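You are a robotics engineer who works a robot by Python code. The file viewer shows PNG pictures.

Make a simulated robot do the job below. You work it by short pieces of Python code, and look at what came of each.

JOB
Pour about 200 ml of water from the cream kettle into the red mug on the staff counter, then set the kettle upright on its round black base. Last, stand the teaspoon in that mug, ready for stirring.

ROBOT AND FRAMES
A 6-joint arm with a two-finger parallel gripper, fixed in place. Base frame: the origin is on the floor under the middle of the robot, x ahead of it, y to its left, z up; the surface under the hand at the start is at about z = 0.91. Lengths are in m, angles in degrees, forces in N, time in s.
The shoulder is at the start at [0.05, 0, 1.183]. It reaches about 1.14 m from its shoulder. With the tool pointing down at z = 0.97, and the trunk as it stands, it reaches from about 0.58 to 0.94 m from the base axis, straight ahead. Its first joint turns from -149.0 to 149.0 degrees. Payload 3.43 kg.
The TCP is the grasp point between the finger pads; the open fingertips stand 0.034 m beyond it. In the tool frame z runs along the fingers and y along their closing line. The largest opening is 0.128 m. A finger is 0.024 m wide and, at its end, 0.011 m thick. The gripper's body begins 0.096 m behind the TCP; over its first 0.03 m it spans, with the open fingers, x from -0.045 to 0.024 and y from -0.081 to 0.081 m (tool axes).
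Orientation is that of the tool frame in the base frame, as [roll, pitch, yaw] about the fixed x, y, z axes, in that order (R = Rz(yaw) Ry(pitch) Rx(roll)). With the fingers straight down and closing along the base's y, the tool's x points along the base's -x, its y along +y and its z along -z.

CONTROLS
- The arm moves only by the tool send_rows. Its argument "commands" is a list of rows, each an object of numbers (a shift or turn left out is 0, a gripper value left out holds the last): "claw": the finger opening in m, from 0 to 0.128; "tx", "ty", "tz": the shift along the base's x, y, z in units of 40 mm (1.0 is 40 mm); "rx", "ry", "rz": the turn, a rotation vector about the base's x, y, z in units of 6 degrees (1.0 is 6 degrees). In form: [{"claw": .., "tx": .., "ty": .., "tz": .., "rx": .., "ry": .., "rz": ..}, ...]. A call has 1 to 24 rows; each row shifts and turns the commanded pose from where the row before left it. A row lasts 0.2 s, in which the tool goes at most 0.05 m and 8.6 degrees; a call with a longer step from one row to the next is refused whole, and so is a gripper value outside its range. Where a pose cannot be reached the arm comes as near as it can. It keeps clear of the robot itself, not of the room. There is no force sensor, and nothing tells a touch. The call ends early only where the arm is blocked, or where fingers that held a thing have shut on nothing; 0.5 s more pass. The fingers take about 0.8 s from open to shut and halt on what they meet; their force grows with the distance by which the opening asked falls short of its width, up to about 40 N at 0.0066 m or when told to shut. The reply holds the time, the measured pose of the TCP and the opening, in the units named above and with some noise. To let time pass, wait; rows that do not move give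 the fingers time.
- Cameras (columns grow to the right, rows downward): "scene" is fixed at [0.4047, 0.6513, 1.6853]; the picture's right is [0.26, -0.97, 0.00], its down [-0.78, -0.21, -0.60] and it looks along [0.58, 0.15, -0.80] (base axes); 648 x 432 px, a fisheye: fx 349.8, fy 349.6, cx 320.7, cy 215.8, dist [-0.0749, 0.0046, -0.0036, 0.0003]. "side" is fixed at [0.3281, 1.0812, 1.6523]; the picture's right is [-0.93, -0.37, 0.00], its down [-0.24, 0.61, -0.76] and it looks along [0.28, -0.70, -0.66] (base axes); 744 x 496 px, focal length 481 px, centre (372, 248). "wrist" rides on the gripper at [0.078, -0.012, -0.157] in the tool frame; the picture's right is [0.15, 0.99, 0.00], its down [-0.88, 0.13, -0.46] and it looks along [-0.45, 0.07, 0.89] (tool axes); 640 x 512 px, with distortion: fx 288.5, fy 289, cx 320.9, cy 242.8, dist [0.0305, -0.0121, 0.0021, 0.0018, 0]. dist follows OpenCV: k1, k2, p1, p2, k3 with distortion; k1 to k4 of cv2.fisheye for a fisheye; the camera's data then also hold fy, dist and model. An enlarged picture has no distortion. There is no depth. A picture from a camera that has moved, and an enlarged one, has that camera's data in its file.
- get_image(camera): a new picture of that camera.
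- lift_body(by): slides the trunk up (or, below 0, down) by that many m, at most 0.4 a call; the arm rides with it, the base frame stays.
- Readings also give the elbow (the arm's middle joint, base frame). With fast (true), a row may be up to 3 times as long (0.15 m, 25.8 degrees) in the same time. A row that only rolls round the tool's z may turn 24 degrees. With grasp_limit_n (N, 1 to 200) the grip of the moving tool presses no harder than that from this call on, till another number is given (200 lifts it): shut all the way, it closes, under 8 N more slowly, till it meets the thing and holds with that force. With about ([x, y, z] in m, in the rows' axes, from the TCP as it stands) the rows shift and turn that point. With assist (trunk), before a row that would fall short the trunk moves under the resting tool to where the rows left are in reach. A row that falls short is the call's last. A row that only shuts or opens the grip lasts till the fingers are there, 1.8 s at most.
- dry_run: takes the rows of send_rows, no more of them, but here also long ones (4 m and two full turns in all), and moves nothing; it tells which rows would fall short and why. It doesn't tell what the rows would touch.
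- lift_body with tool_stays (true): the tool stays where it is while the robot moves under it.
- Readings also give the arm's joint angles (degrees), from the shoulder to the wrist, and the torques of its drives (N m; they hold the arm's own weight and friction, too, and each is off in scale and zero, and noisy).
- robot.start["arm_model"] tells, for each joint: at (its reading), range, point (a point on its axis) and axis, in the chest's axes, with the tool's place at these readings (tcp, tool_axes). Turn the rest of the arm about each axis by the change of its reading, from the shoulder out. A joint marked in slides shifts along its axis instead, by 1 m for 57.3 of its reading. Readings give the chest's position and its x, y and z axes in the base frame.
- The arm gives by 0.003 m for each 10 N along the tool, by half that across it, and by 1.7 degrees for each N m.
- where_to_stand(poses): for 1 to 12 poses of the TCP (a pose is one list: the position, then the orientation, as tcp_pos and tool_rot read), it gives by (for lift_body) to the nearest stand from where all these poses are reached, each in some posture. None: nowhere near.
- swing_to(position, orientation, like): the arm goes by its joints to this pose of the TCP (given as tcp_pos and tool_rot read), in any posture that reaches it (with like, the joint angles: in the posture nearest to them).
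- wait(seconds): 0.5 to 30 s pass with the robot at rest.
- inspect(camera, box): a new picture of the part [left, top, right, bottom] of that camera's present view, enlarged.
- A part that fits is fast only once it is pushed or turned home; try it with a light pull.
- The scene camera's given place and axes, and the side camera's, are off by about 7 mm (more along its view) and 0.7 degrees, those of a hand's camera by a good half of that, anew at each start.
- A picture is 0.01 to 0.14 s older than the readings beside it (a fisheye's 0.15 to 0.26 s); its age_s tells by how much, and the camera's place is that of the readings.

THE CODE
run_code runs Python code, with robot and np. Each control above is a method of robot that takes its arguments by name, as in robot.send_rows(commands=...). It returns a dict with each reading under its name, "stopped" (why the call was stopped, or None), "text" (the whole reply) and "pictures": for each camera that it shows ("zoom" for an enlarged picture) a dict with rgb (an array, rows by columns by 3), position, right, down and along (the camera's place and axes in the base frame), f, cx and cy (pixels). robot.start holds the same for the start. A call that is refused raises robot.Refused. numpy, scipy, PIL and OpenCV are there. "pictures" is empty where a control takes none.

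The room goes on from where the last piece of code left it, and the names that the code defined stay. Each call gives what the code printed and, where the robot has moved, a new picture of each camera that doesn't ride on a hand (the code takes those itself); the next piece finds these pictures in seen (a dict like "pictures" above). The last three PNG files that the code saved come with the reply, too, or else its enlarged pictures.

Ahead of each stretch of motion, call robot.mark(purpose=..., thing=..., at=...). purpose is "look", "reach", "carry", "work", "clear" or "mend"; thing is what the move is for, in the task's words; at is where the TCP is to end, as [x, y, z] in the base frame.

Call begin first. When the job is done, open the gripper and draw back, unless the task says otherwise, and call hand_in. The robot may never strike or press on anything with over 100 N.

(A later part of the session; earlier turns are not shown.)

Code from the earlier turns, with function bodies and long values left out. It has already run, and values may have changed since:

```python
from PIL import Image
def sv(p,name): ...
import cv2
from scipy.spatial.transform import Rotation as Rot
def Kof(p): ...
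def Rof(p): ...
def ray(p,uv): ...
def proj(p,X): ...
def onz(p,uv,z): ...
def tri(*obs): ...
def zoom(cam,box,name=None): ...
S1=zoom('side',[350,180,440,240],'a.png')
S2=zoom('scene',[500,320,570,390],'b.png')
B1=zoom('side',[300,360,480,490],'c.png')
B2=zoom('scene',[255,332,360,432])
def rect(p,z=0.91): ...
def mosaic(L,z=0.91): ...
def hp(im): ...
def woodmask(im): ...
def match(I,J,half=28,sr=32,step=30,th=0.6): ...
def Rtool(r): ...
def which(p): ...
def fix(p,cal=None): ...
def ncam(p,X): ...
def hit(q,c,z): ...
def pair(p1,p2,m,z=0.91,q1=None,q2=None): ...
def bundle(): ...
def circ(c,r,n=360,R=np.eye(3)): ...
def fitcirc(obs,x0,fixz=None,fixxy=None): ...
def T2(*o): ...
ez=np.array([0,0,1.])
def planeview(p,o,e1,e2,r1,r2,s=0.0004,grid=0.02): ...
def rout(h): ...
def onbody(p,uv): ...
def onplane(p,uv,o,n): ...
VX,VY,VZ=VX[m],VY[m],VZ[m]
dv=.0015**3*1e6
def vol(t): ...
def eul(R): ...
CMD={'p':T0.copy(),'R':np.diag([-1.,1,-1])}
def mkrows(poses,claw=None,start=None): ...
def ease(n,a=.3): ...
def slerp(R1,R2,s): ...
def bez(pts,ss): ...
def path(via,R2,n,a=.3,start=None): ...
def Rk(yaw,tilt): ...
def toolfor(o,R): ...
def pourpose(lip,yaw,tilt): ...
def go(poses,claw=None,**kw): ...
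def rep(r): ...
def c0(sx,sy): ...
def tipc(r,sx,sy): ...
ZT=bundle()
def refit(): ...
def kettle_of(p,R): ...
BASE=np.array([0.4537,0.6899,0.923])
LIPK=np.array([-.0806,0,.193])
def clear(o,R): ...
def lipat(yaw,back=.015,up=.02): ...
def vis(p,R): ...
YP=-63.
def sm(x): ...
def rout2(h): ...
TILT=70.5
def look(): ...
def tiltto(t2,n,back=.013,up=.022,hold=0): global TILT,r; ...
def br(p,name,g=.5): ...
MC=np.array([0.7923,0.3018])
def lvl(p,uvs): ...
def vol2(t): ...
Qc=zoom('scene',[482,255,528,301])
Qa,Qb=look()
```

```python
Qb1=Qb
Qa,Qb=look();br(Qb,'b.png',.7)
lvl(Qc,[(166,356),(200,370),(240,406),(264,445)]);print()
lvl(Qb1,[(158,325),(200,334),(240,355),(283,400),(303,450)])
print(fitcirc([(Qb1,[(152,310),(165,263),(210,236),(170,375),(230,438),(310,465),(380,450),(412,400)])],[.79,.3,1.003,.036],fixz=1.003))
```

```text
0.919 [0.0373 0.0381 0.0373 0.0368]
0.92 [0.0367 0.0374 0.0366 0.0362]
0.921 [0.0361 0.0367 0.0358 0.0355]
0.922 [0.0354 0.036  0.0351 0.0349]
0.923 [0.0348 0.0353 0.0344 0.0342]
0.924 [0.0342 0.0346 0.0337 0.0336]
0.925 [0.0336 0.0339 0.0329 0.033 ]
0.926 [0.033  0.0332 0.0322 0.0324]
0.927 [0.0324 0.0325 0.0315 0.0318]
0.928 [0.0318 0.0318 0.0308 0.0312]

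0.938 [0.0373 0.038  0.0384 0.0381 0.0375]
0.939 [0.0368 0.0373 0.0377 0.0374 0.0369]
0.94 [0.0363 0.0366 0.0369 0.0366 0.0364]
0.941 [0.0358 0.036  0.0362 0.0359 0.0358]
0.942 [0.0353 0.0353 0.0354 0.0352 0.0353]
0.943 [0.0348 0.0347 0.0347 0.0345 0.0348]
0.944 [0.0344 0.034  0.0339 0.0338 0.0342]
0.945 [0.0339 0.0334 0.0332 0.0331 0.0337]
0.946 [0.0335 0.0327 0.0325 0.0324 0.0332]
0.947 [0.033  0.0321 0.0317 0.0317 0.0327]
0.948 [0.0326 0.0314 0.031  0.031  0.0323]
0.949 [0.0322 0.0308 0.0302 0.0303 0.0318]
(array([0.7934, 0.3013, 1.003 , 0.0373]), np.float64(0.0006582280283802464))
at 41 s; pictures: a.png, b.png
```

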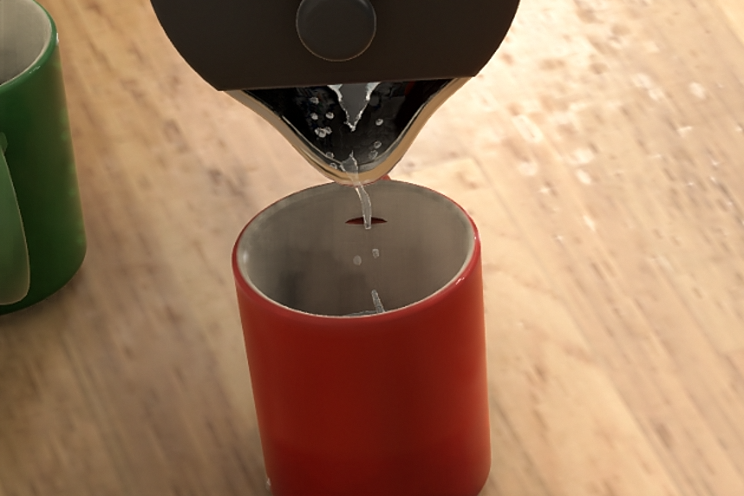

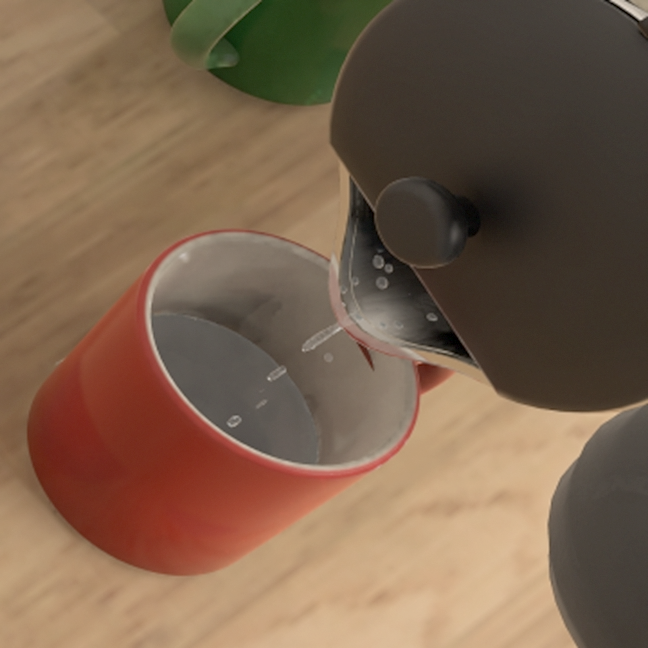

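```python
Qb2=Qb
tiltto(83.7,5,back=.013,up=.016,hold=10)
Qa,Qb=look();br(Qb,'b.png',.7)
lvl(Qb2,[(158,313),(210,320),(260,348),(300,390),(319,445)])
```

```text
stopped None t 47.7 tcp [0.8409, 0.2062, 1.214] [-92.3, 1.2, -122.3] grip 0.0231
 err [ 0.0019  0.     -0.0006] [-0.0321  0.0332 -0.0547] 
 q [-30.1, 93.5, 0.0, 8.7, -85.6, -62.4, -3.9] tau [-1.2, 28.69, 0.29, 2.09, -3.67, 0.47, 0.0] chest [0.0, -0.0007, 1.1833]
83.71354681964401 [ 0.0078 -0.0116  0.0154]
0.948 [0.0368 0.0379 0.038  0.0382 0.0373]
0.949 [0.0364 0.0372 0.0372 0.0375 0.0368]
0.95 [0.0359 0.0366 0.0365 0.0368 0.0362]
0.951 [0.0355 0.0359 0.0357 0.0361 0.0357]
0.952 [0.0351 0.0352 0.035  0.0354 0.0352]
0.953 [0.0347 0.0346 0.0342 0.0346 0.0347]
0.954 [0.0343 0.0339 0.0334 0.0339 0.0342]
0.955 [0.0339 0.0333 0.0327 0.0332 0.0338]
0.956 [0.0335 0.0327 0.0319 0.0325 0.0333]
0.957 [0.0332 0.032  0.0311 0.0318 0.0328]
0.958 [0.0328 0.0314 0.0304 0.0311 0.0324]
0.959 [0.0325 0.0308 0.0296 0.0304 0.032 ]
at 50 s; pictures: scene, side, a.png, b.png
```

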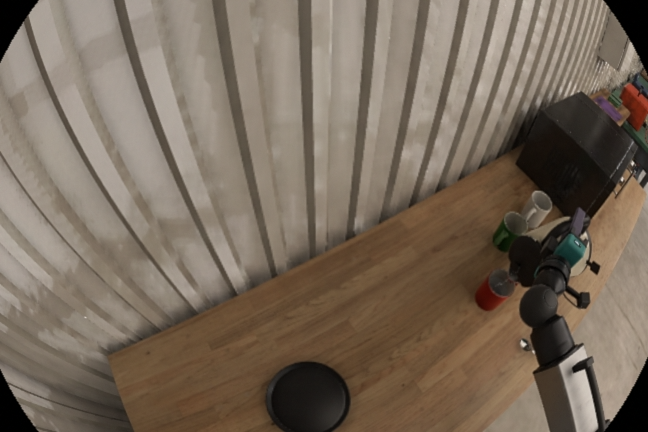

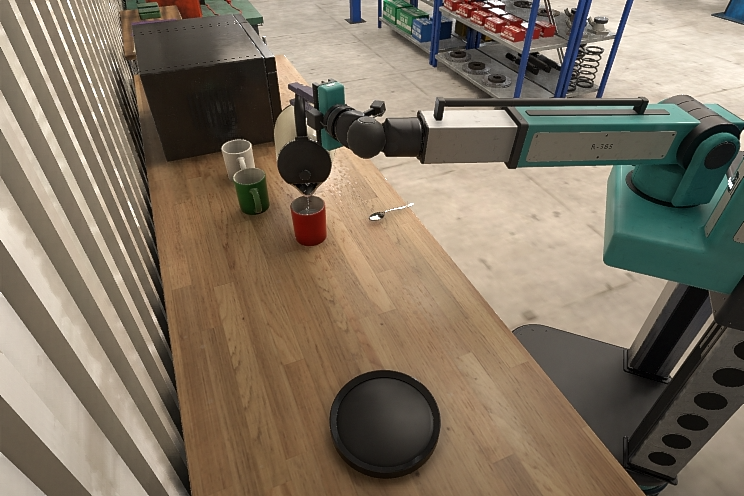

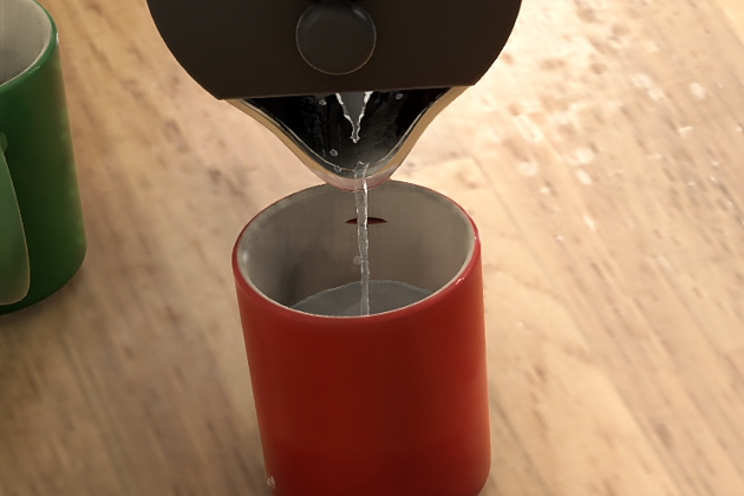

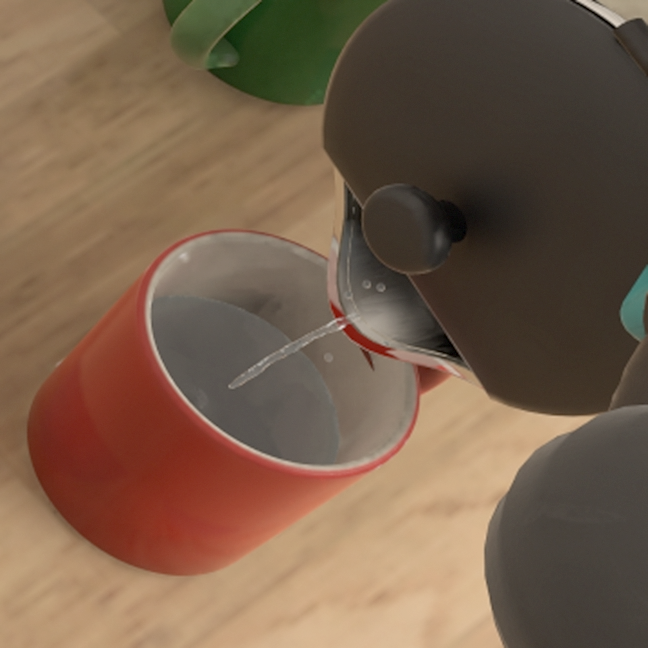

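```python
Qa3,Qb3=Qa,Qb
Qa,Qb=look();br(Qb,'b.png',.7)
print(fitcirc([(Qb3,[(156,298),(200,297),(260,318),(315,366),(339,430)]),(Qa3,[(297,304),(330,288),(375,280),(425,290)])],[.79,.3,.96,.035]))
print(fitcirc([(Qb3,[(156,298),(200,297),(260,318),(315,366),(339,430)]),(Qa3,[(297,304),(330,288),(375,280),(425,290)])],[.79,.3,.96,.035],fixxy=MC))
lvl(Qb3,[(193,392),(215,403),(238,432)])
```

```text
(array([0.7931, 0.3008, 0.9624, 0.0356]), np.float64(0.0011552615987436565))
(array([ 0.79  , -8.656 ,  0.9631,  0.0361]), np.float64(0.00117980895851285))
0.91 [0.0354 0.0375 0.0368]
0.911 [0.0346 0.0368 0.0361]
0.912 [0.0339 0.0361 0.0354]
0.913 [0.0332 0.0353 0.0347]
0.914 [0.0325 0.0346 0.034 ]
0.915 [0.0318 0.0339 0.0333]
0.916 [0.0311 0.0331 0.0326]
0.917 [0.0304 0.0324 0.032 ]
at 54 s; pictures: a.png, b.png
```

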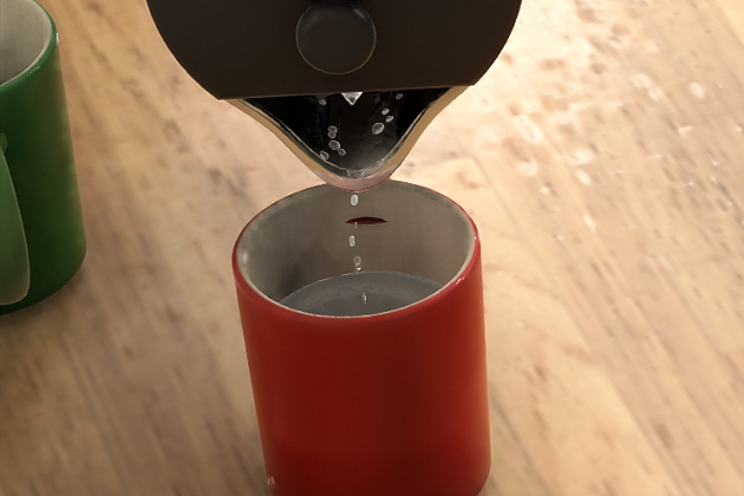

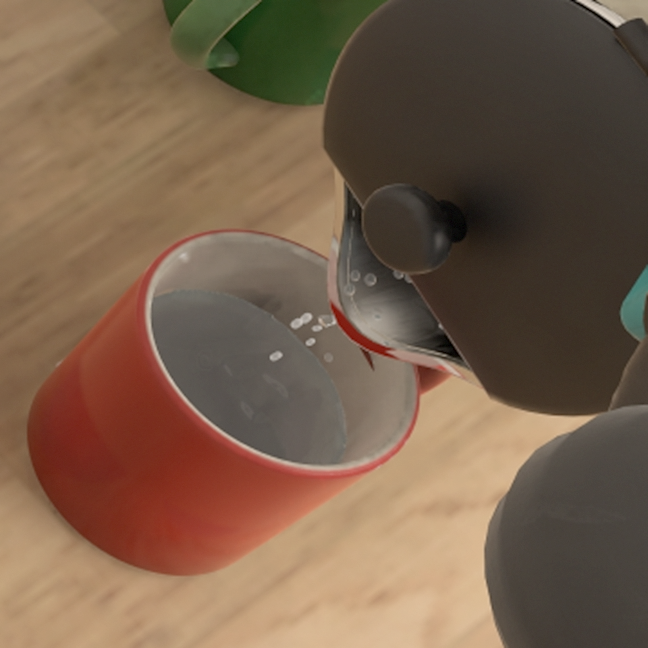

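```python
n=9;ss=ease(n,.4);poses=[]
for s in ss:
    t=TILT+(60-TILT)*s
    poses.append(pourpose(lipat(YP,.013+.003*s,.016+.04*s**1.6),YP,t))
print([min(clear(*kettle_of(*ps)).values()) for ps in poses])
robot.mark(purpose='work',thing='cream kettle: tip back to end the pour',at=[float(v) for v in poses[-1][0]])
r=go(poses);TILT=60
YB=-52.
o,Rk0=kettle_of(CMD['p'],CMD['R']);L0=o+Rk0@LIPK
Le=BASE+.035*ez+Rk(YB,0)@LIPK
n=24;tt=(np.arange(n)+1)/n
best=None
for up1 in(.2,.24,.28,.32):
  for fw in(0,.02,-.02):
   for tf in(.5,.6,.7):
    LP=bez([L0,L0+[fw*.5,-fw,up1],Le+[.1,-.14,.1],Le],ease(n,.27));poses=[]
    for i in range(n):
        R=Rk(YP+(YB-YP)*sm((tt[i]-.2)/.8),60*(1-sm(tt[i]/tf)));poses.append(toolfor(LP[i]-R@LIPK,R))
    rows=mkrows(poses);cl=[min(clear(*kettle_of(*ps)).values()) for ps in poses];st=[40*np.linalg.norm([rw['tx'],rw['ty'],rw['tz']]) for rw in rows]
    print(up1,fw,tf,min(cl),min(cl[3:]),round(max(st)),round(sum(st)))
Qa4,Qb4=look()
```

```text
[0.016, 0.016, 0.02, 0.025, 0.029, 0.032, 0.034, 0.036, 0.036]
stopped None t 57.6 tcp [0.8728, 0.1403, 1.2002] [-112.8, 12.9, -124.9] grip 0.0231
 err [ 0.0004 -0.0004 -0.0003] [-0.2449 -0.1315 -0.0907] 
 q [-22.1, 99.4, 0.0, 9.3, -57.4, -59.6, -12.2] tau [-0.77, 29.09, 0.36, 5.33, -2.5, 1.53, 0.25] chest [0.0, -0.0007, 1.1833]
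0.2 0 0.5 0.0 0.0 42 632
0.2 0 0.6 0.012 0.012 43 633
0.2 0 0.7 0.028 0.028 43 642
0.2 0.02 0.5 0.0 0.0 43 642
0.2 0.02 0.6 0.015 0.015 43 643
0.2 0.02 0.7 0.03 0.03 43 651
0.2 -0.02 0.5 0.0 0.0 42 622
0.2 -0.02 0.6 0.009 0.009 43 624
0.2 -0.02 0.7 0.023 0.023 43 633
0.24 0 0.5 0.005 0.005 43 640
0.24 0 0.6 0.025 0.025 44 646
0.24 0 0.7 0.037 0.042 44 657
0.24 0.02 0.5 0.008 0.008 44 650
0.24 0.02 0.6 0.029 0.029 45 656
0.24 0.02 0.7 0.037 0.044 45 667
0.24 -0.02 0.5 0.002 0.002 43 630
0.24 -0.02 0.6 0.02 0.02 44 636
0.24 -0.02 0.7 0.037 0.037 44 648
0.28 0 0.5 0.013 0.013 44 649
0.28 0 0.6 0.035 0.035 45 659
0.28 0 0.7 0.037 0.049 46 673
0.28 0.02 0.5 0.017 0.017 45 659
0.28 0.02 0.6 0.037 0.042 46 669
0.28 0.02 0.7 0.037 0.049 46 683
0.28 -0.02 0.5 0.01 0.01 44 639
0.28 -0.02 0.6 0.03 0.03 45 649
0.28 -0.02 0.7 0.037 0.047 45 664
0.32 0 0.5 0.02 0.02 45 659
0.32 0 0.6 0.036 0.044 47 672
0.32 0 0.7 0.037 0.049 47 689
0.32 0.02 0.5 0.025 0.025 46 670
0.32 0.02 0.6 0.037 0.049 47 683
0.32 0.02 0.7 0.037 0.049 48 699
0.32 -0.02 0.5 0.016 0.016 44 649
0.32 -0.02 0.6 0.036 0.038 46 662
0.32 -0.02 0.7 0.037 0.049 47 680
at 58 s; pictures: scene, side, a.png, b.png
```

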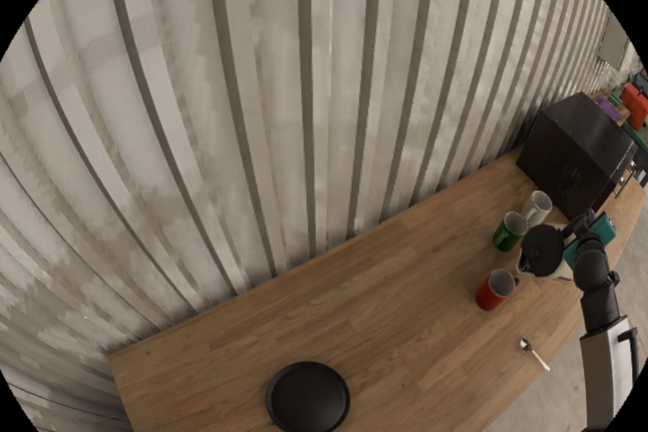

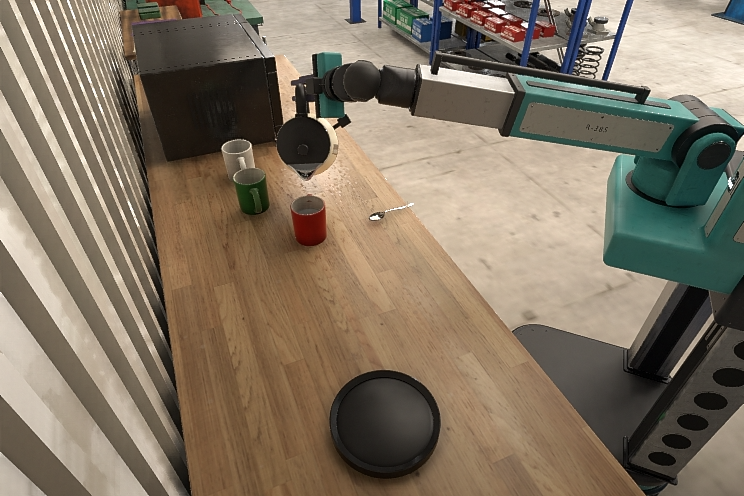

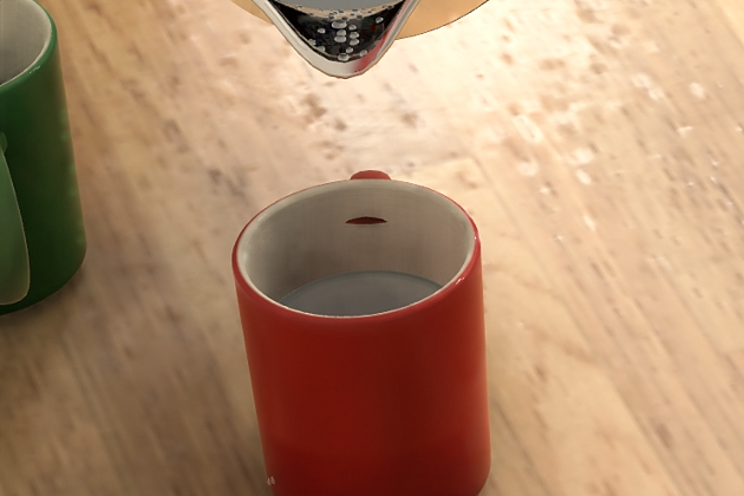

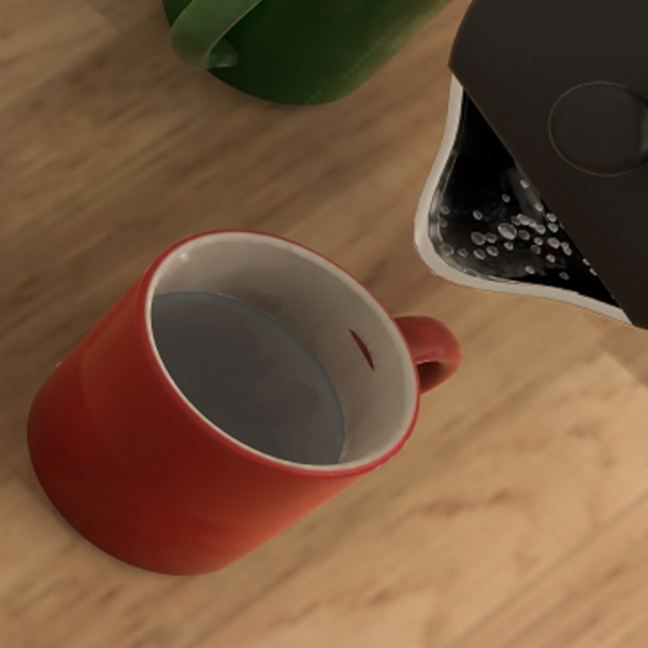

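```python
x,e=fitcirc([(Qb4,[(158,294),(200,292),(260,311),(315,358),(344,430)]),(Qa4,[(282,301),(320,280),(370,271),(435,284)])],[.79,.3,.96,.035]);print(x,e)
V=np.pi*.0354**2*(x[2]-.914)*1e6;print('ml',V)
LP=bez([L0,L0+[0,0,.26],Le+[.1,-.14,.1],Le],ease(n,.27));poses=[]
for i in range(n):
    R=Rk(YP+(YB-YP)*sm((tt[i]-.2)/.8),60*(1-sm(tt[i]/.7)));poses.append(toolfor(LP[i]-R@LIPK,R))
d=robot.dry_run(commands=mkrows(poses))['text'];print(d,[min(clear(*kettle_of(*ps)).values()) for ps in poses])
if 188<V<225 and 'every row' in d:
    robot.mark(purpose='carry',thing='cream kettle',at=[float(v) for v in toolfor(BASE,Rk(YB,0))[0]])
    r=go(poses)
    W6=robot.get_image(camera='wrist')['pictures']['wrist'];sv(W6,'a.png')
    U1=zoom('side',[290,250,500,490],'b.png');U2=zoom('scene',[245,312,375,432],'c.png')
```

```text
[0.7922 0.3023 0.9685 0.0351] 0.0002705247623951551
ml 214.6300128879686
every row is in reach [0.037, 0.041, 0.048, 0.054, 0.058, 0.048, 0.048, 0.05, 0.053, 0.069, 0.081, 0.08, 0.092, 0.125, 0.127, 0.119, 0.109, 0.098, 0.085, 0.073, 0.062, 0.054, 0.05, 0.049]
stopped None t 62.8 tcp [0.5279, 0.5923, 1.0796] [-175.0, 30.7, -139.2] grip 0.0231
 err [-0.0005  0.0009  0.0004] [-0.4573 -0.3913  0.1426] 
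 q [-55.0, 99.5, 0.0, 7.5, -12.7, -71.1, 16.6] tau [-1.32, 28.05, 0.34, 5.15, 0.28, 2.15, 0.75] chest [-0.0006, 0.001, 1.1829]
at 63 s; pictures: scene, side, a.png, b.png, c.png
```

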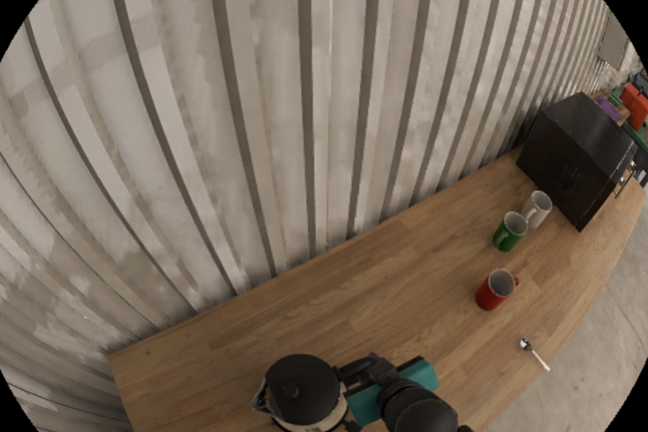

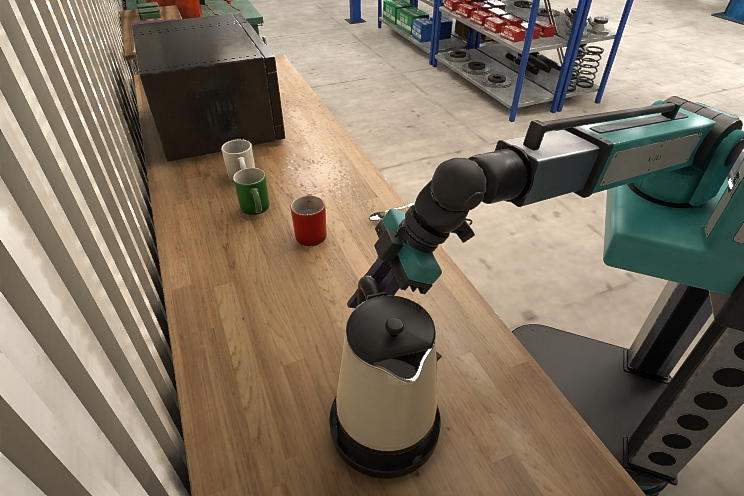

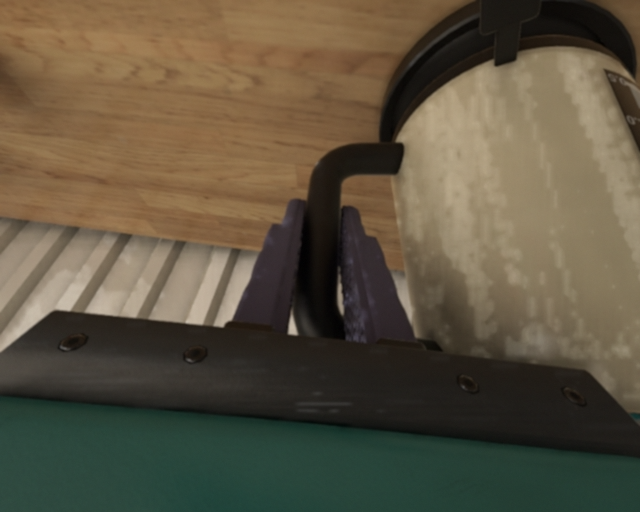

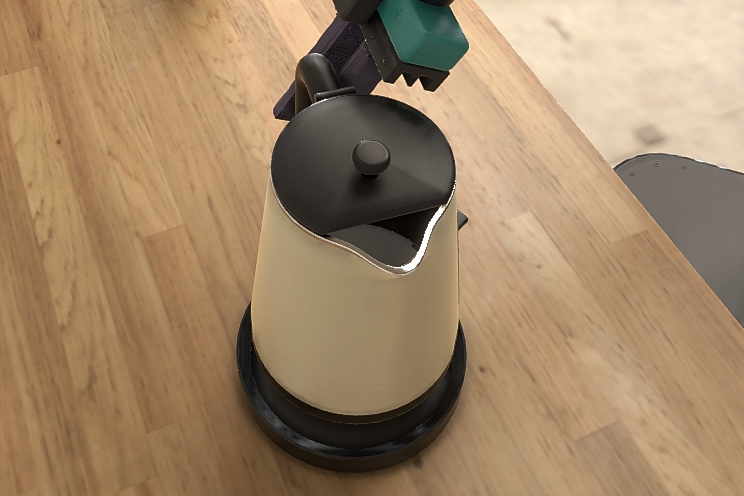

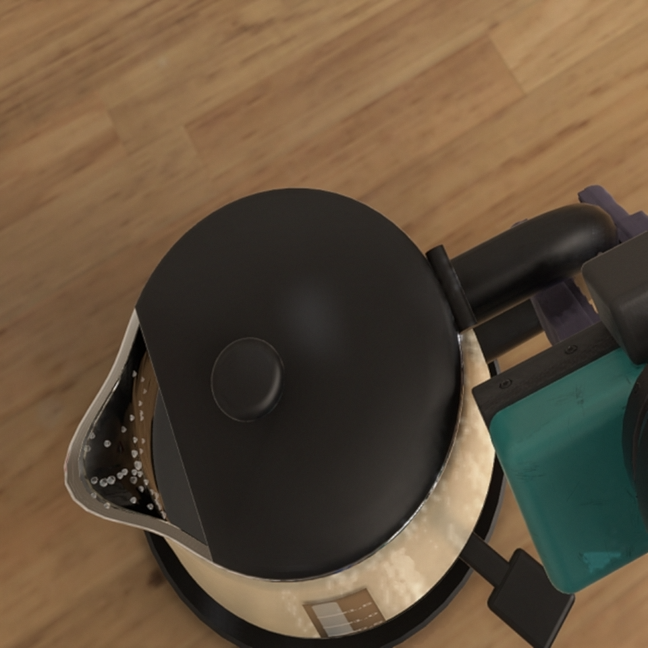

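```python
o,R=kettle_of(np.array(r['tcp_pos']),Rtool(r));print('pred',o,o+R@[0,0,.0133],R[:,2])
U3=zoom('side',[320,385,450,485]);U4=zoom('wrist',[360,0,640,190]);U5=zoom('scene',[262,352,362,432])
def overlay(p,curves,name,g=.6):
    im=(255*(p['rgb']/255.)**g).astype(np.uint8).copy()
    for X,col in curves:
        for u,v in proj(fix(p),X):
            if 0<=u<im.shape[1] and 0<=v<im.shape[0]: cv2.circle(im,(int(round(u)),int(round(v))),1,col,-1)
    Image.fromarray(im).save(name)
cv=[(circ(o+R@[0,0,.0133],.0786,60,R),(255,0,0)),(circ([.4536,.6901,.9311],.0898,60),(0,255,0)),(circ([.4535,.6901,.9229],.0795,60),(0,255,255))]
overlay(U3,cv,'a.png');overlay(U4,cv,'b.png');overlay(U5,cv,'c.png')
```

```text
pred [0.4538 0.6896 0.9571] [0.4537 0.6898 0.9704] [-0.0068  0.008   0.9999]
at 63 s; pictures: a.png, b.png, c.png
```

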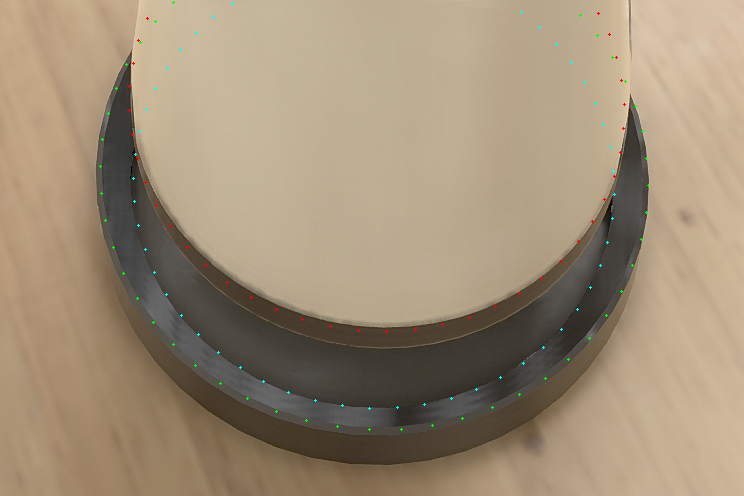

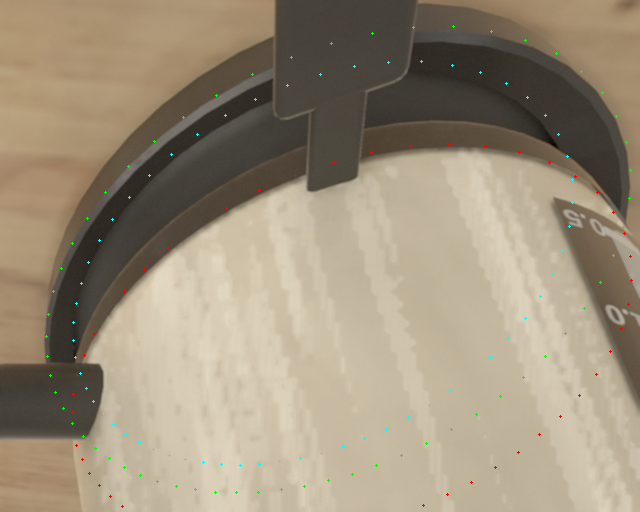

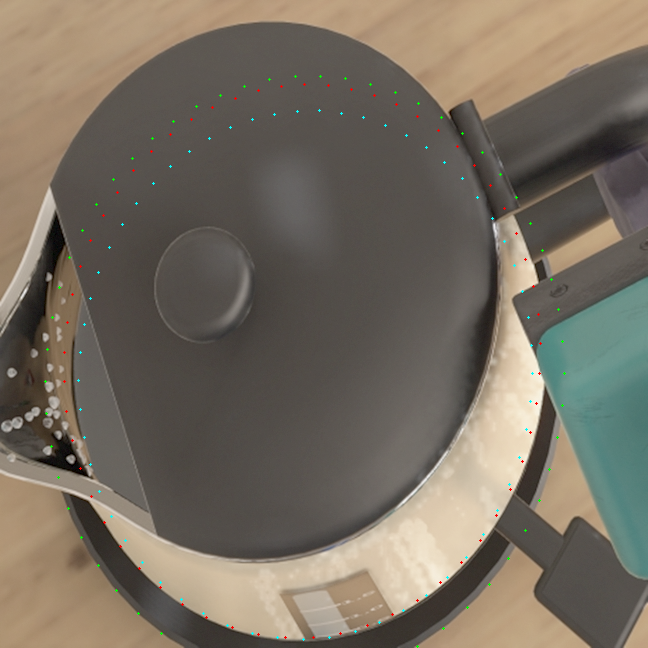

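```python
bo=[(U3,[(400,435),(300,425),(97,190),(649,190),(520,403)]),(B1,[(350,38),(230,72),(165,140),(540,140),(470,72)]),(B2,[(338,160),(230,197),(150,290),(112,430),(555,410),(520,290),(440,195)]),(U4,[(450,31),(520,42),(580,77),(620,135),(250,76),(180,122),(110,195),(60,290)])]
print('base top',fitcirc(bo,[.45,.69,.93,.09]),fitcirc(bo[:3],[.45,.69,.93,.09]),fitcirc(bo[:2]+bo[3:],[.45,.69,.93,.09]),sep='\n')
bi=[(U3,[(390,408),(260,379),(160,283),(131,180),(614,215),(580,305),(480,389)]),(B1,[(345,66),(230,108),(480,115)]),(B2,[(336,191),(230,233),(141,430),(200,590),(340,640),(480,570),(526,410),(450,240)]),(U4,[(450,83),(500,97),(550,135),(250,118),(180,165),(110,245),(80,310)])]
print('base in',fitcirc(bi,[.45,.69,.93,.09]),fitcirc(bi[:3],[.45,.69,.93,.09]),fitcirc(bi[:2]+bi[3:],[.45,.69,.93,.09]),sep='\n')
ko=[(U3,[(390,327),(300,313),(220,271),(160,200),(480,311),(560,260),(610,190)]),(U5,[(330,639),(230,628),(160,590),(115,540),(430,598),(490,535),(535,440)]),(U4,[(450,146),(520,155),(580,180),(400,149),(270,188),(200,228),(130,290),(95,338)])]
print('kettle',fitcirc(ko,[.45,.69,.97,.08]),fitcirc(ko[:2],[.45,.69,.97,.08]),fitcirc(ko[::2],[.45,.69,.97,.08]),sep='\n')
for z in(.925,.93,.935): print(z,[fitcirc(ob,[.45,.69,.93,.09],fixz=z)[0][[0,1,3]] for ob in (bi[:2],bi[2:3],bi[3:])])
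for z in(.968,.971,.974): print(z,[fitcirc([ob],[.45,.69,.93,.09],fixz=z)[0][[0,1,3]] for ob in ko])
```

```text
base top
(array([0.4533, 0.691 , 0.9312, 0.0899]), np.float64(0.0025798425718413925))
(array([0.4533, 0.6901, 0.9292, 0.0905]), np.float64(0.002406390505447595))
(array([0.4534, 0.6917, 0.9319, 0.0903]), np.float64(0.0014181324120174782))
base in
(array([0.4531, 0.6917, 0.9267, 0.0789]), np.float64(0.003460188653582552))
(array([0.4533, 0.6901, 0.9229, 0.0796]), np.float64(0.0015192782193226423))
(array([0.4532, 0.6927, 0.9274, 0.0791]), np.float64(0.0008846993162626021))
kettle
(array([0.453 , 0.6894, 0.9735, 0.0789]), np.float64(0.0012610511833008042))
(array([0.4531, 0.6883, 0.9703, 0.0788]), np.float64(0.0004629742373586099))
(array([0.4527, 0.6898, 0.9715, 0.078 ]), np.float64(0.00034470599531882806))
0.925 [array([0.4531, 0.6912, 0.0795]), array([0.453 , 0.6899, 0.0792]), array([0.4542, 0.6941, 0.0795])]
0.93 [array([0.4522, 0.6939, 0.079 ]), array([0.4526, 0.6896, 0.0787]), array([0.4535, 0.6901, 0.0778])]
0.935 [array([0.4513, 0.6966, 0.0784]), array([0.4522, 0.6894, 0.0782]), array([0.4528, 0.6862, 0.0762])]
0.968 [array([0.4532, 0.6875, 0.0785]), array([0.4545, 0.6889, 0.0801]), array([0.4534, 0.6929, 0.0792])]
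0.971 [array([0.4527, 0.6893, 0.0782]), array([0.4542, 0.6888, 0.0798]), array([0.4529, 0.69  , 0.078 ])]
0.974 [array([0.4521, 0.691 , 0.0779]), array([0.454 , 0.6886, 0.0794]), array([0.4524, 0.6872, 0.0768])]
at 63 s; pictures: none, as the robot has not moved
```

```python
tgt=CMD['p']+[0,.0018,-.0335]
robot.mark(purpose='carry',thing='cream kettle',at=[float(v) for v in tgt])
p0=CMD['p'].copy();fr=np.cumsum([3,6.5,7.5,6,4,3,2,1.5]);fr=fr/fr[-1]
r=go([(p0+np.array([0,.0018*min(1,f*3),-.0335*f]),CMD['R']) for f in fr])
o,R=kettle_of(np.array(r['tcp_pos']),Rtool(r));print('pred',o,R[:,2])
U6=zoom('side',[320,385,450,485]);br(U6,'a.png',.6);U7=zoom('wrist',[360,0,640,190]);br(U7,'b.png',.6)
```

```text
stopped None t 64.8 tcp [0.5281, 0.5935, 1.0456] [-176.0, 30.7, -139.8] grip 0.0231
 err [-0.0003  0.0003 -0.0001] [0.1969 0.1667 0.0532] 
 q [-54.7, 96.6, 0.0, 7.2, -12.0, -68.0, 17.2] tau [-1.01, 25.52, 0.35, 3.49, 0.27, 1.93, 0.69] chest [-0.0007, 0.0008, 1.1829]
pred [0.453  0.6924 0.9249] [ 0.0029 -0.0034  1.    ]
at 65 s; pictures: scene, side, a.png, b.png
```

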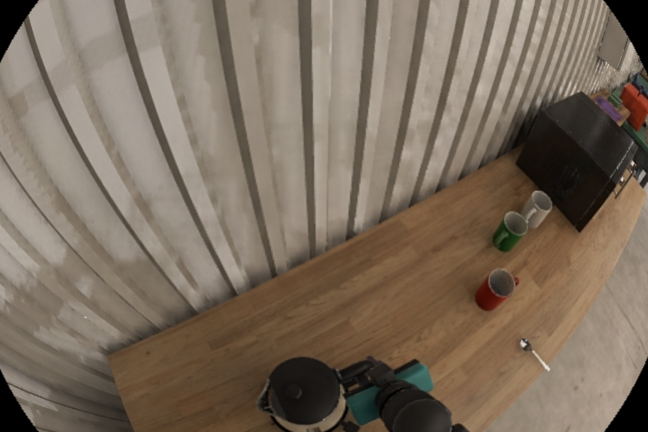

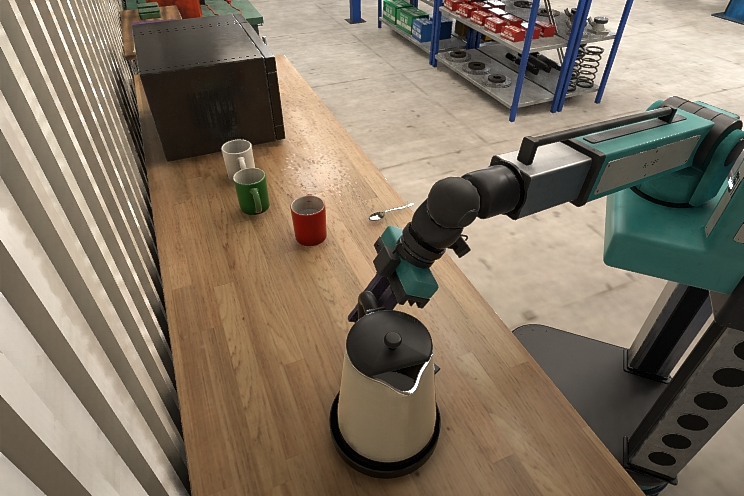

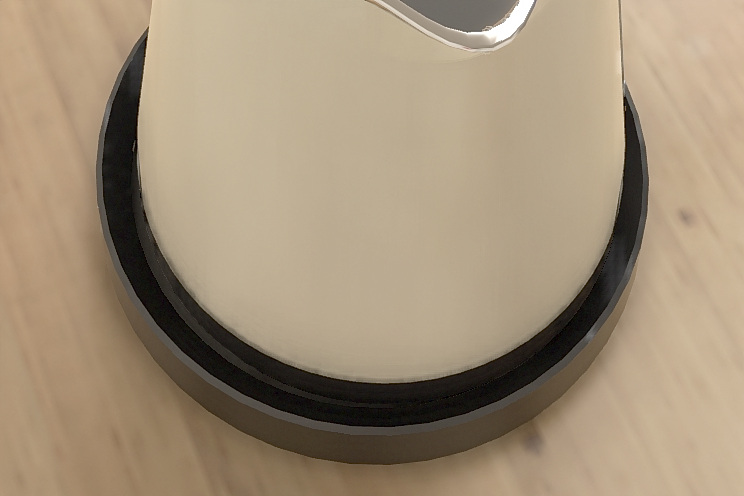

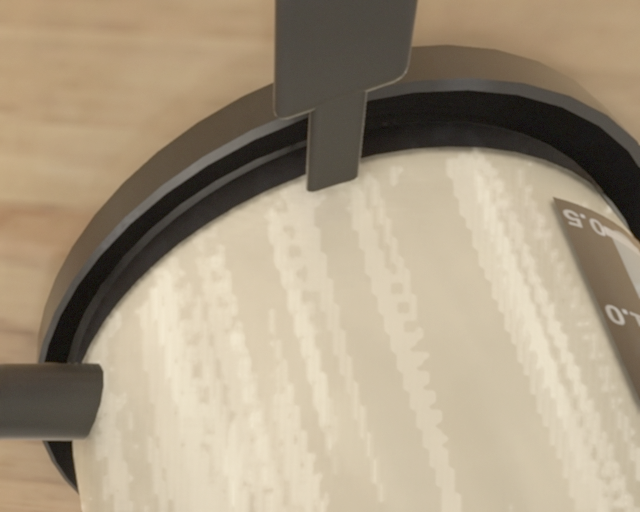

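```python
p0=CMD['p'].copy()
robot.mark(purpose='carry',thing='cream kettle',at=[float(v) for v in p0+[.0008,0,-.003]])
r=go([(p0+np.array([.0008,0,-.003*f]),CMD['R']) for f in (.55,1)])
o,R=kettle_of(np.array(r['tcp_pos']),Rtool(r));print('pred',o,R[:,2])
U6=zoom('side',[320,385,450,485]);br(U6,'a.png',.6);U7=zoom('wrist',[360,0,640,190]);br(U7,'b.png',.6)
SP={}
for k,ob in dict(tip=((S1,(154,318)),(S2,(142,167))),neck=((S1,(288,264)),(S2,(235,244))),end=((S1,(525,198)),(S2,(401,397)))).items():
    SP[k],e=T2(*ob);print(k,SP[k],e[0])
d=SP['tip']-SP['end'];print(np.linalg.norm(d),np.degrees(np.arctan2(d[1],d[0])))
print(onz(fix(S2),[(647,92),(85,647),(365,370)],ZT))
```

```text
stopped None t 65.4 tcp [0.5282, 0.5933, 1.0454] [-176.3, 30.8, -140.0] grip 0.0231
 err [-0.001   0.0001  0.0027] [0.4586 0.256  0.0068] 
 q [-54.6, 96.6, 0.0, 7.2, -11.9, -67.9, 17.2] tau [-1.39, 19.57, 0.34, 2.11, 0.7, 0.99, 0.54] chest [-0.0009, 0.0005, 1.183]
pred [0.453  0.6928 0.9253] [ 0.0045 -0.008   1.    ]
tip [0.6853 0.1942 0.9186] 0.00024954409198231487
neck [0.6575 0.1519 0.9174] 0.0006261497131407683
end [0.6048 0.0787 0.9082] 0.0002043784115684632
0.14116025976237234 55.1072694028148
[[ 0.8035 -0.0962  0.9089]
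 [ 0.4603  0.2461  0.9089]
 [ 0.6132  0.0938  0.9089]]
at 65 s; pictures: scene, side, a.png, b.png
```

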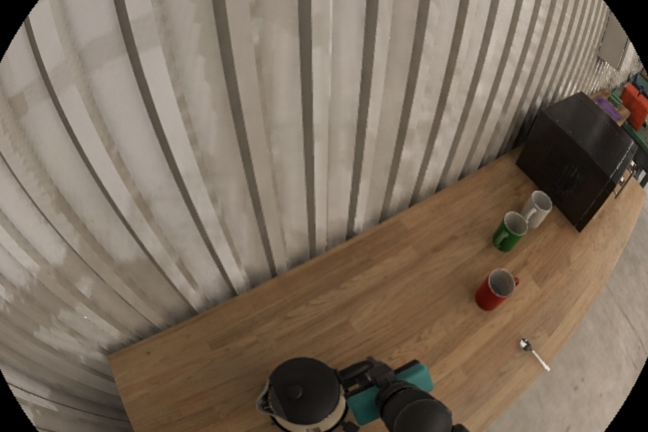

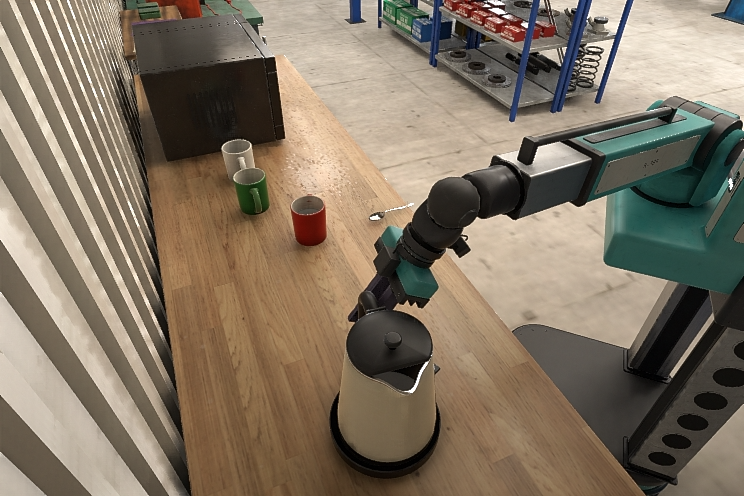

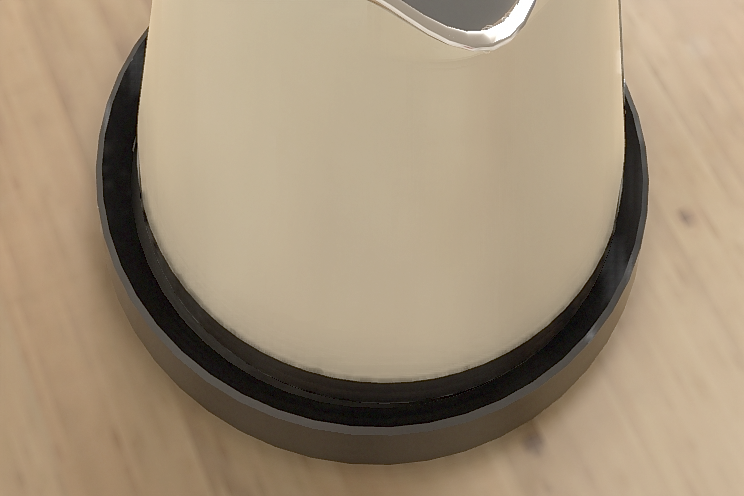

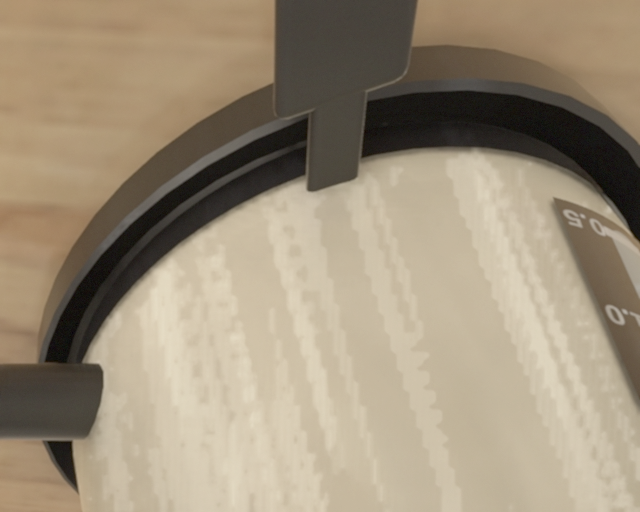

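```python
sd=SP['tip']-SP['end'];sd[2]=0;sd/=np.linalg.norm(sd);sn=np.cross(ez,sd);RS=np.c_[sd,sn,ez];S0=np.r_[SP['end'][:2],ZT]
print((onplane(S1,[(510,203),(480,213),(450,222),(420,230),(380,238),(340,247),(305,256)],S0,sn)-S0)@RS)
print((onplane(S2,[(391,388),(365,367),(340,345),(310,316),(280,286),(250,257)],S0,sn)-S0)@RS)
Image.fromarray(np.vstack([planeview(S2,S0+.004*ez,sd,sn,(-.02,.16),(-.03,.03),s=.0002,grid=.01),planeview(S1,S0+.004*ez,sd,sn,(-.02,.16),(-.03,.03),s=.0002,grid=.01),planeview(S1,S0,sd,ez,(-.02,.16),(-.02,.03),s=.0002,grid=.01)])).save('a.png')
be=np.radians(3)
zt_=np.sin(be)*sd-np.cos(be)*ez;RSG=np.c_[np.cross(sn,zt_),sn,zt_]
PSG=S0+.038*sd+.0016*ez-.034*zt_
print(PSG,eul(RSG))
def spoonpose(phi,lam,tipat,GS):
    R=Rot.from_euler('ZY',[phi,90-lam+4],degrees=True).as_matrix()
    o=tipat-R@np.array([.141,0,.0097]);return (o+R@GS[0],R@GS[1])
GS=(RS.T@(PSG-S0),RS.T@RSG)
for phi in(100,108,115):
    u=np.array([np.cos(np.radians(phi)),np.sin(np.radians(phi)),0]);tp=np.r_[MC,.916]+.026*u
    pp=spoonpose(phi,30,tp,GS);print(pp[0],eul(pp[1]))
    print(robot.dry_run(commands=mkrows([(PSG+.06*ez,RSG),(PSG,RSG),(PSG+.08*ez,RSG),spoonpose(phi,20,np.r_[MC,1.03],GS),pp]))['text'])
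```

```text
[[ 0.0057 -0.     -0.0005]
 [ 0.0177 -0.      0.0003]
 [ 0.0295 -0.      0.0015]
 [ 0.0413 -0.      0.0031]
 [ 0.0569 -0.      0.0062]
 [ 0.0722 -0.      0.0089]
 [ 0.0855 -0.      0.0108]]
[[ 0.0053  0.     -0.    ]
 [ 0.0175  0.     -0.0006]
 [ 0.0303  0.      0.0002]
 [ 0.0471  0.      0.003 ]
 [ 0.0647 -0.      0.0066]
 [ 0.0821 -0.      0.0095]]
[0.6255 0.1084 0.9444] [np.float64(-180.0), np.float64(3.0000000000000044), np.float64(-124.89273059718519)]
[0.7917 0.3051 1.0215] [np.float64(180.0), np.float64(-61.0), np.float64(-79.99999999999997)]
would fall short: row 4 (row 4: joint 5 at its end (1 is at the shoulder); short by 0.083 m and 26.0 degrees; another posture of the arm reaches the last pose; with assist the robot looks for a place from which the rows are in reach)
[0.7913 0.3049 1.0215] [np.float64(179.99999999999997), np.float64(-60.99999999999997), np.float64(-71.99999999999997)]
every row is in reach
[0.7909 0.3048 1.0215] [np.float64(180.0), np.float64(-61.0), np.float64(-65.00000000000001)]
every row is in reach
at 65 s; pictures: scene, side, a.png
```

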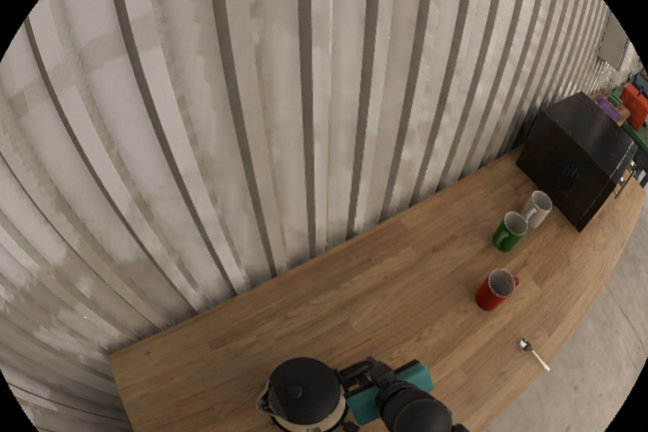

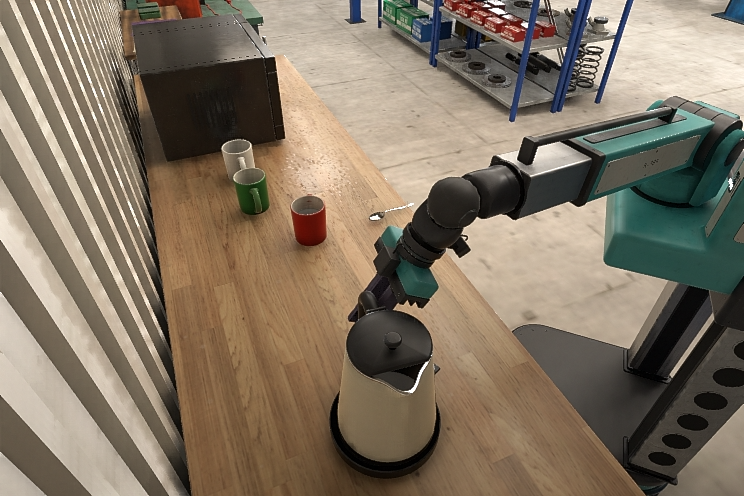

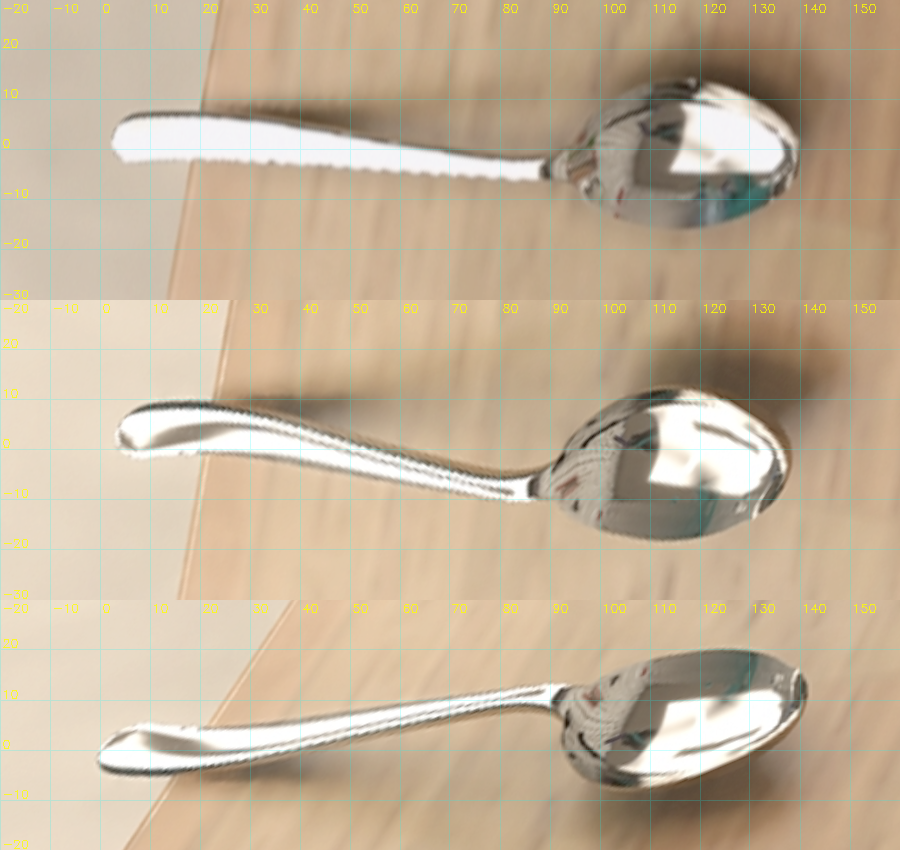

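```python
be=np.radians(6)
zt_=np.sin(be)*sd-np.cos(be)*ez;RSG=np.c_[np.cross(sn,zt_),sn,zt_]
PSG=S0+.048*sd+.0025*ez-.034*zt_
RKB=Rk(YB,0);hb=RKB[:,0];nb=RKB[:,1];KB=np.array([.453,.692,.925])
p0,R0=CMD['p'].copy(),CMD['R'].copy()
PS1=PSG+.04*ez
n=20;ss=ease(n,.33)
P=bez([p0,p0-.085*nb+.06*ez,p0-.085*nb+.06*ez+.03*hb,np.array([.63,.33,1.08]),PS1+.07*ez,PS1],ss)
poses=[(P[i],slerp(R0,RSG,sm((ss[i]-.1)/.7))) for i in range(n)]
FP=np.array([[x,s*y,z] for x in(-.012,0,.012) for s in(1,-1) for z in np.arange(-.096,.035,.005) for y in (.023,.034 if z>0 else .04)])
from scipy.spatial import cKDTree
HP=bez([[.06,0,.18],[.1,0,.18]],np.linspace(0,1,20)).tolist()+bez([[.1,0,.18],[.119,0,.176],[.12,0,.157]],np.linspace(0,1,20)).tolist()+bez([[.12,0,.157],[.126,0,.065]],np.linspace(0,1,40)).tolist()
ht_=cKDTree(HP)
for p_,R_ in poses[:8]:
    Y=(p_+FP@R_.T-KB)@RKB; print(np.round(p_,3),round(ht_.query(Y)[0].min()-.012,3),round((np.hypot(Y[:,0],Y[:,1])-rout2(Y[:,2])).min(),3))
rows=mkrows(poses);st=[round(40*np.linalg.norm([rw['tx'],rw['ty'],rw['tz']])) for rw in rows];print(st,[round(np.linalg.norm(p_-.246*R_[:,2]-[.05,0,1.183]),3) for p_,R_ in poses])
d=robot.dry_run(commands=rows)['text'];print(d)
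robot.mark(purpose='clear',thing='cream kettle',at=[float(v) for v in poses[4][0]])
r=go([(p0,R0)],claw=.046)
U7=zoom('wrist',[200,0,640,352]);br(U7,'b.png',.7)
U6=zoom('side',[320,385,450,485]);br(U6,'a.png',.6)
```

```text
[0.528 0.592 1.044] 0.009 0.017
[0.523 0.588 1.048] 0.008 0.017
[0.513 0.579 1.058] 0.007 0.021
[0.501 0.562 1.071] 0.006 0.033
[0.498 0.533 1.083] 0.023 0.059
[0.508 0.498 1.088] 0.048 0.096
[0.523 0.461 1.088] 0.082 0.135
[0.538 0.426 1.086] 0.118 0.174
[2, 8, 16, 25, 32, 37, 39, 39, 39, 39, 39, 39, 39, 39, 37, 32, 25, 16, 8, 2] [np.float64(0.647), np.float64(0.641), np.float64(0.629), np.float64(0.611), np.float64(0.589), np.float64(0.574), np.float64(0.567), np.float64(0.566), np.float64(0.57), np.float64(0.577), np.float64(0.584), np.float64(0.59), np.float64(0.593), np.float64(0.592), np.float64(0.587), np.float64(0.583), np.float64(0.579), np.float64(0.576), np.float64(0.575), np.float64(0.575)]
every row is in reach
stopped None t 66.8 tcp [0.5279, 0.5925, 1.0425] [-175.9, 30.6, -139.7] grip 0.0458
 err [-0.0013 -0.0007 -0.0002] [0.0665 0.1876 0.102 ] 
 q [-54.7, 96.3, 0.0, 7.3, -12.2, -67.9, 17.3] tau [-0.77, 18.79, 0.42, 2.75, -0.12, 0.73, 0.25] chest [-0.0001, 0.001, 1.1836]
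at 67 s; pictures: scene, side, b.png, a.png
```

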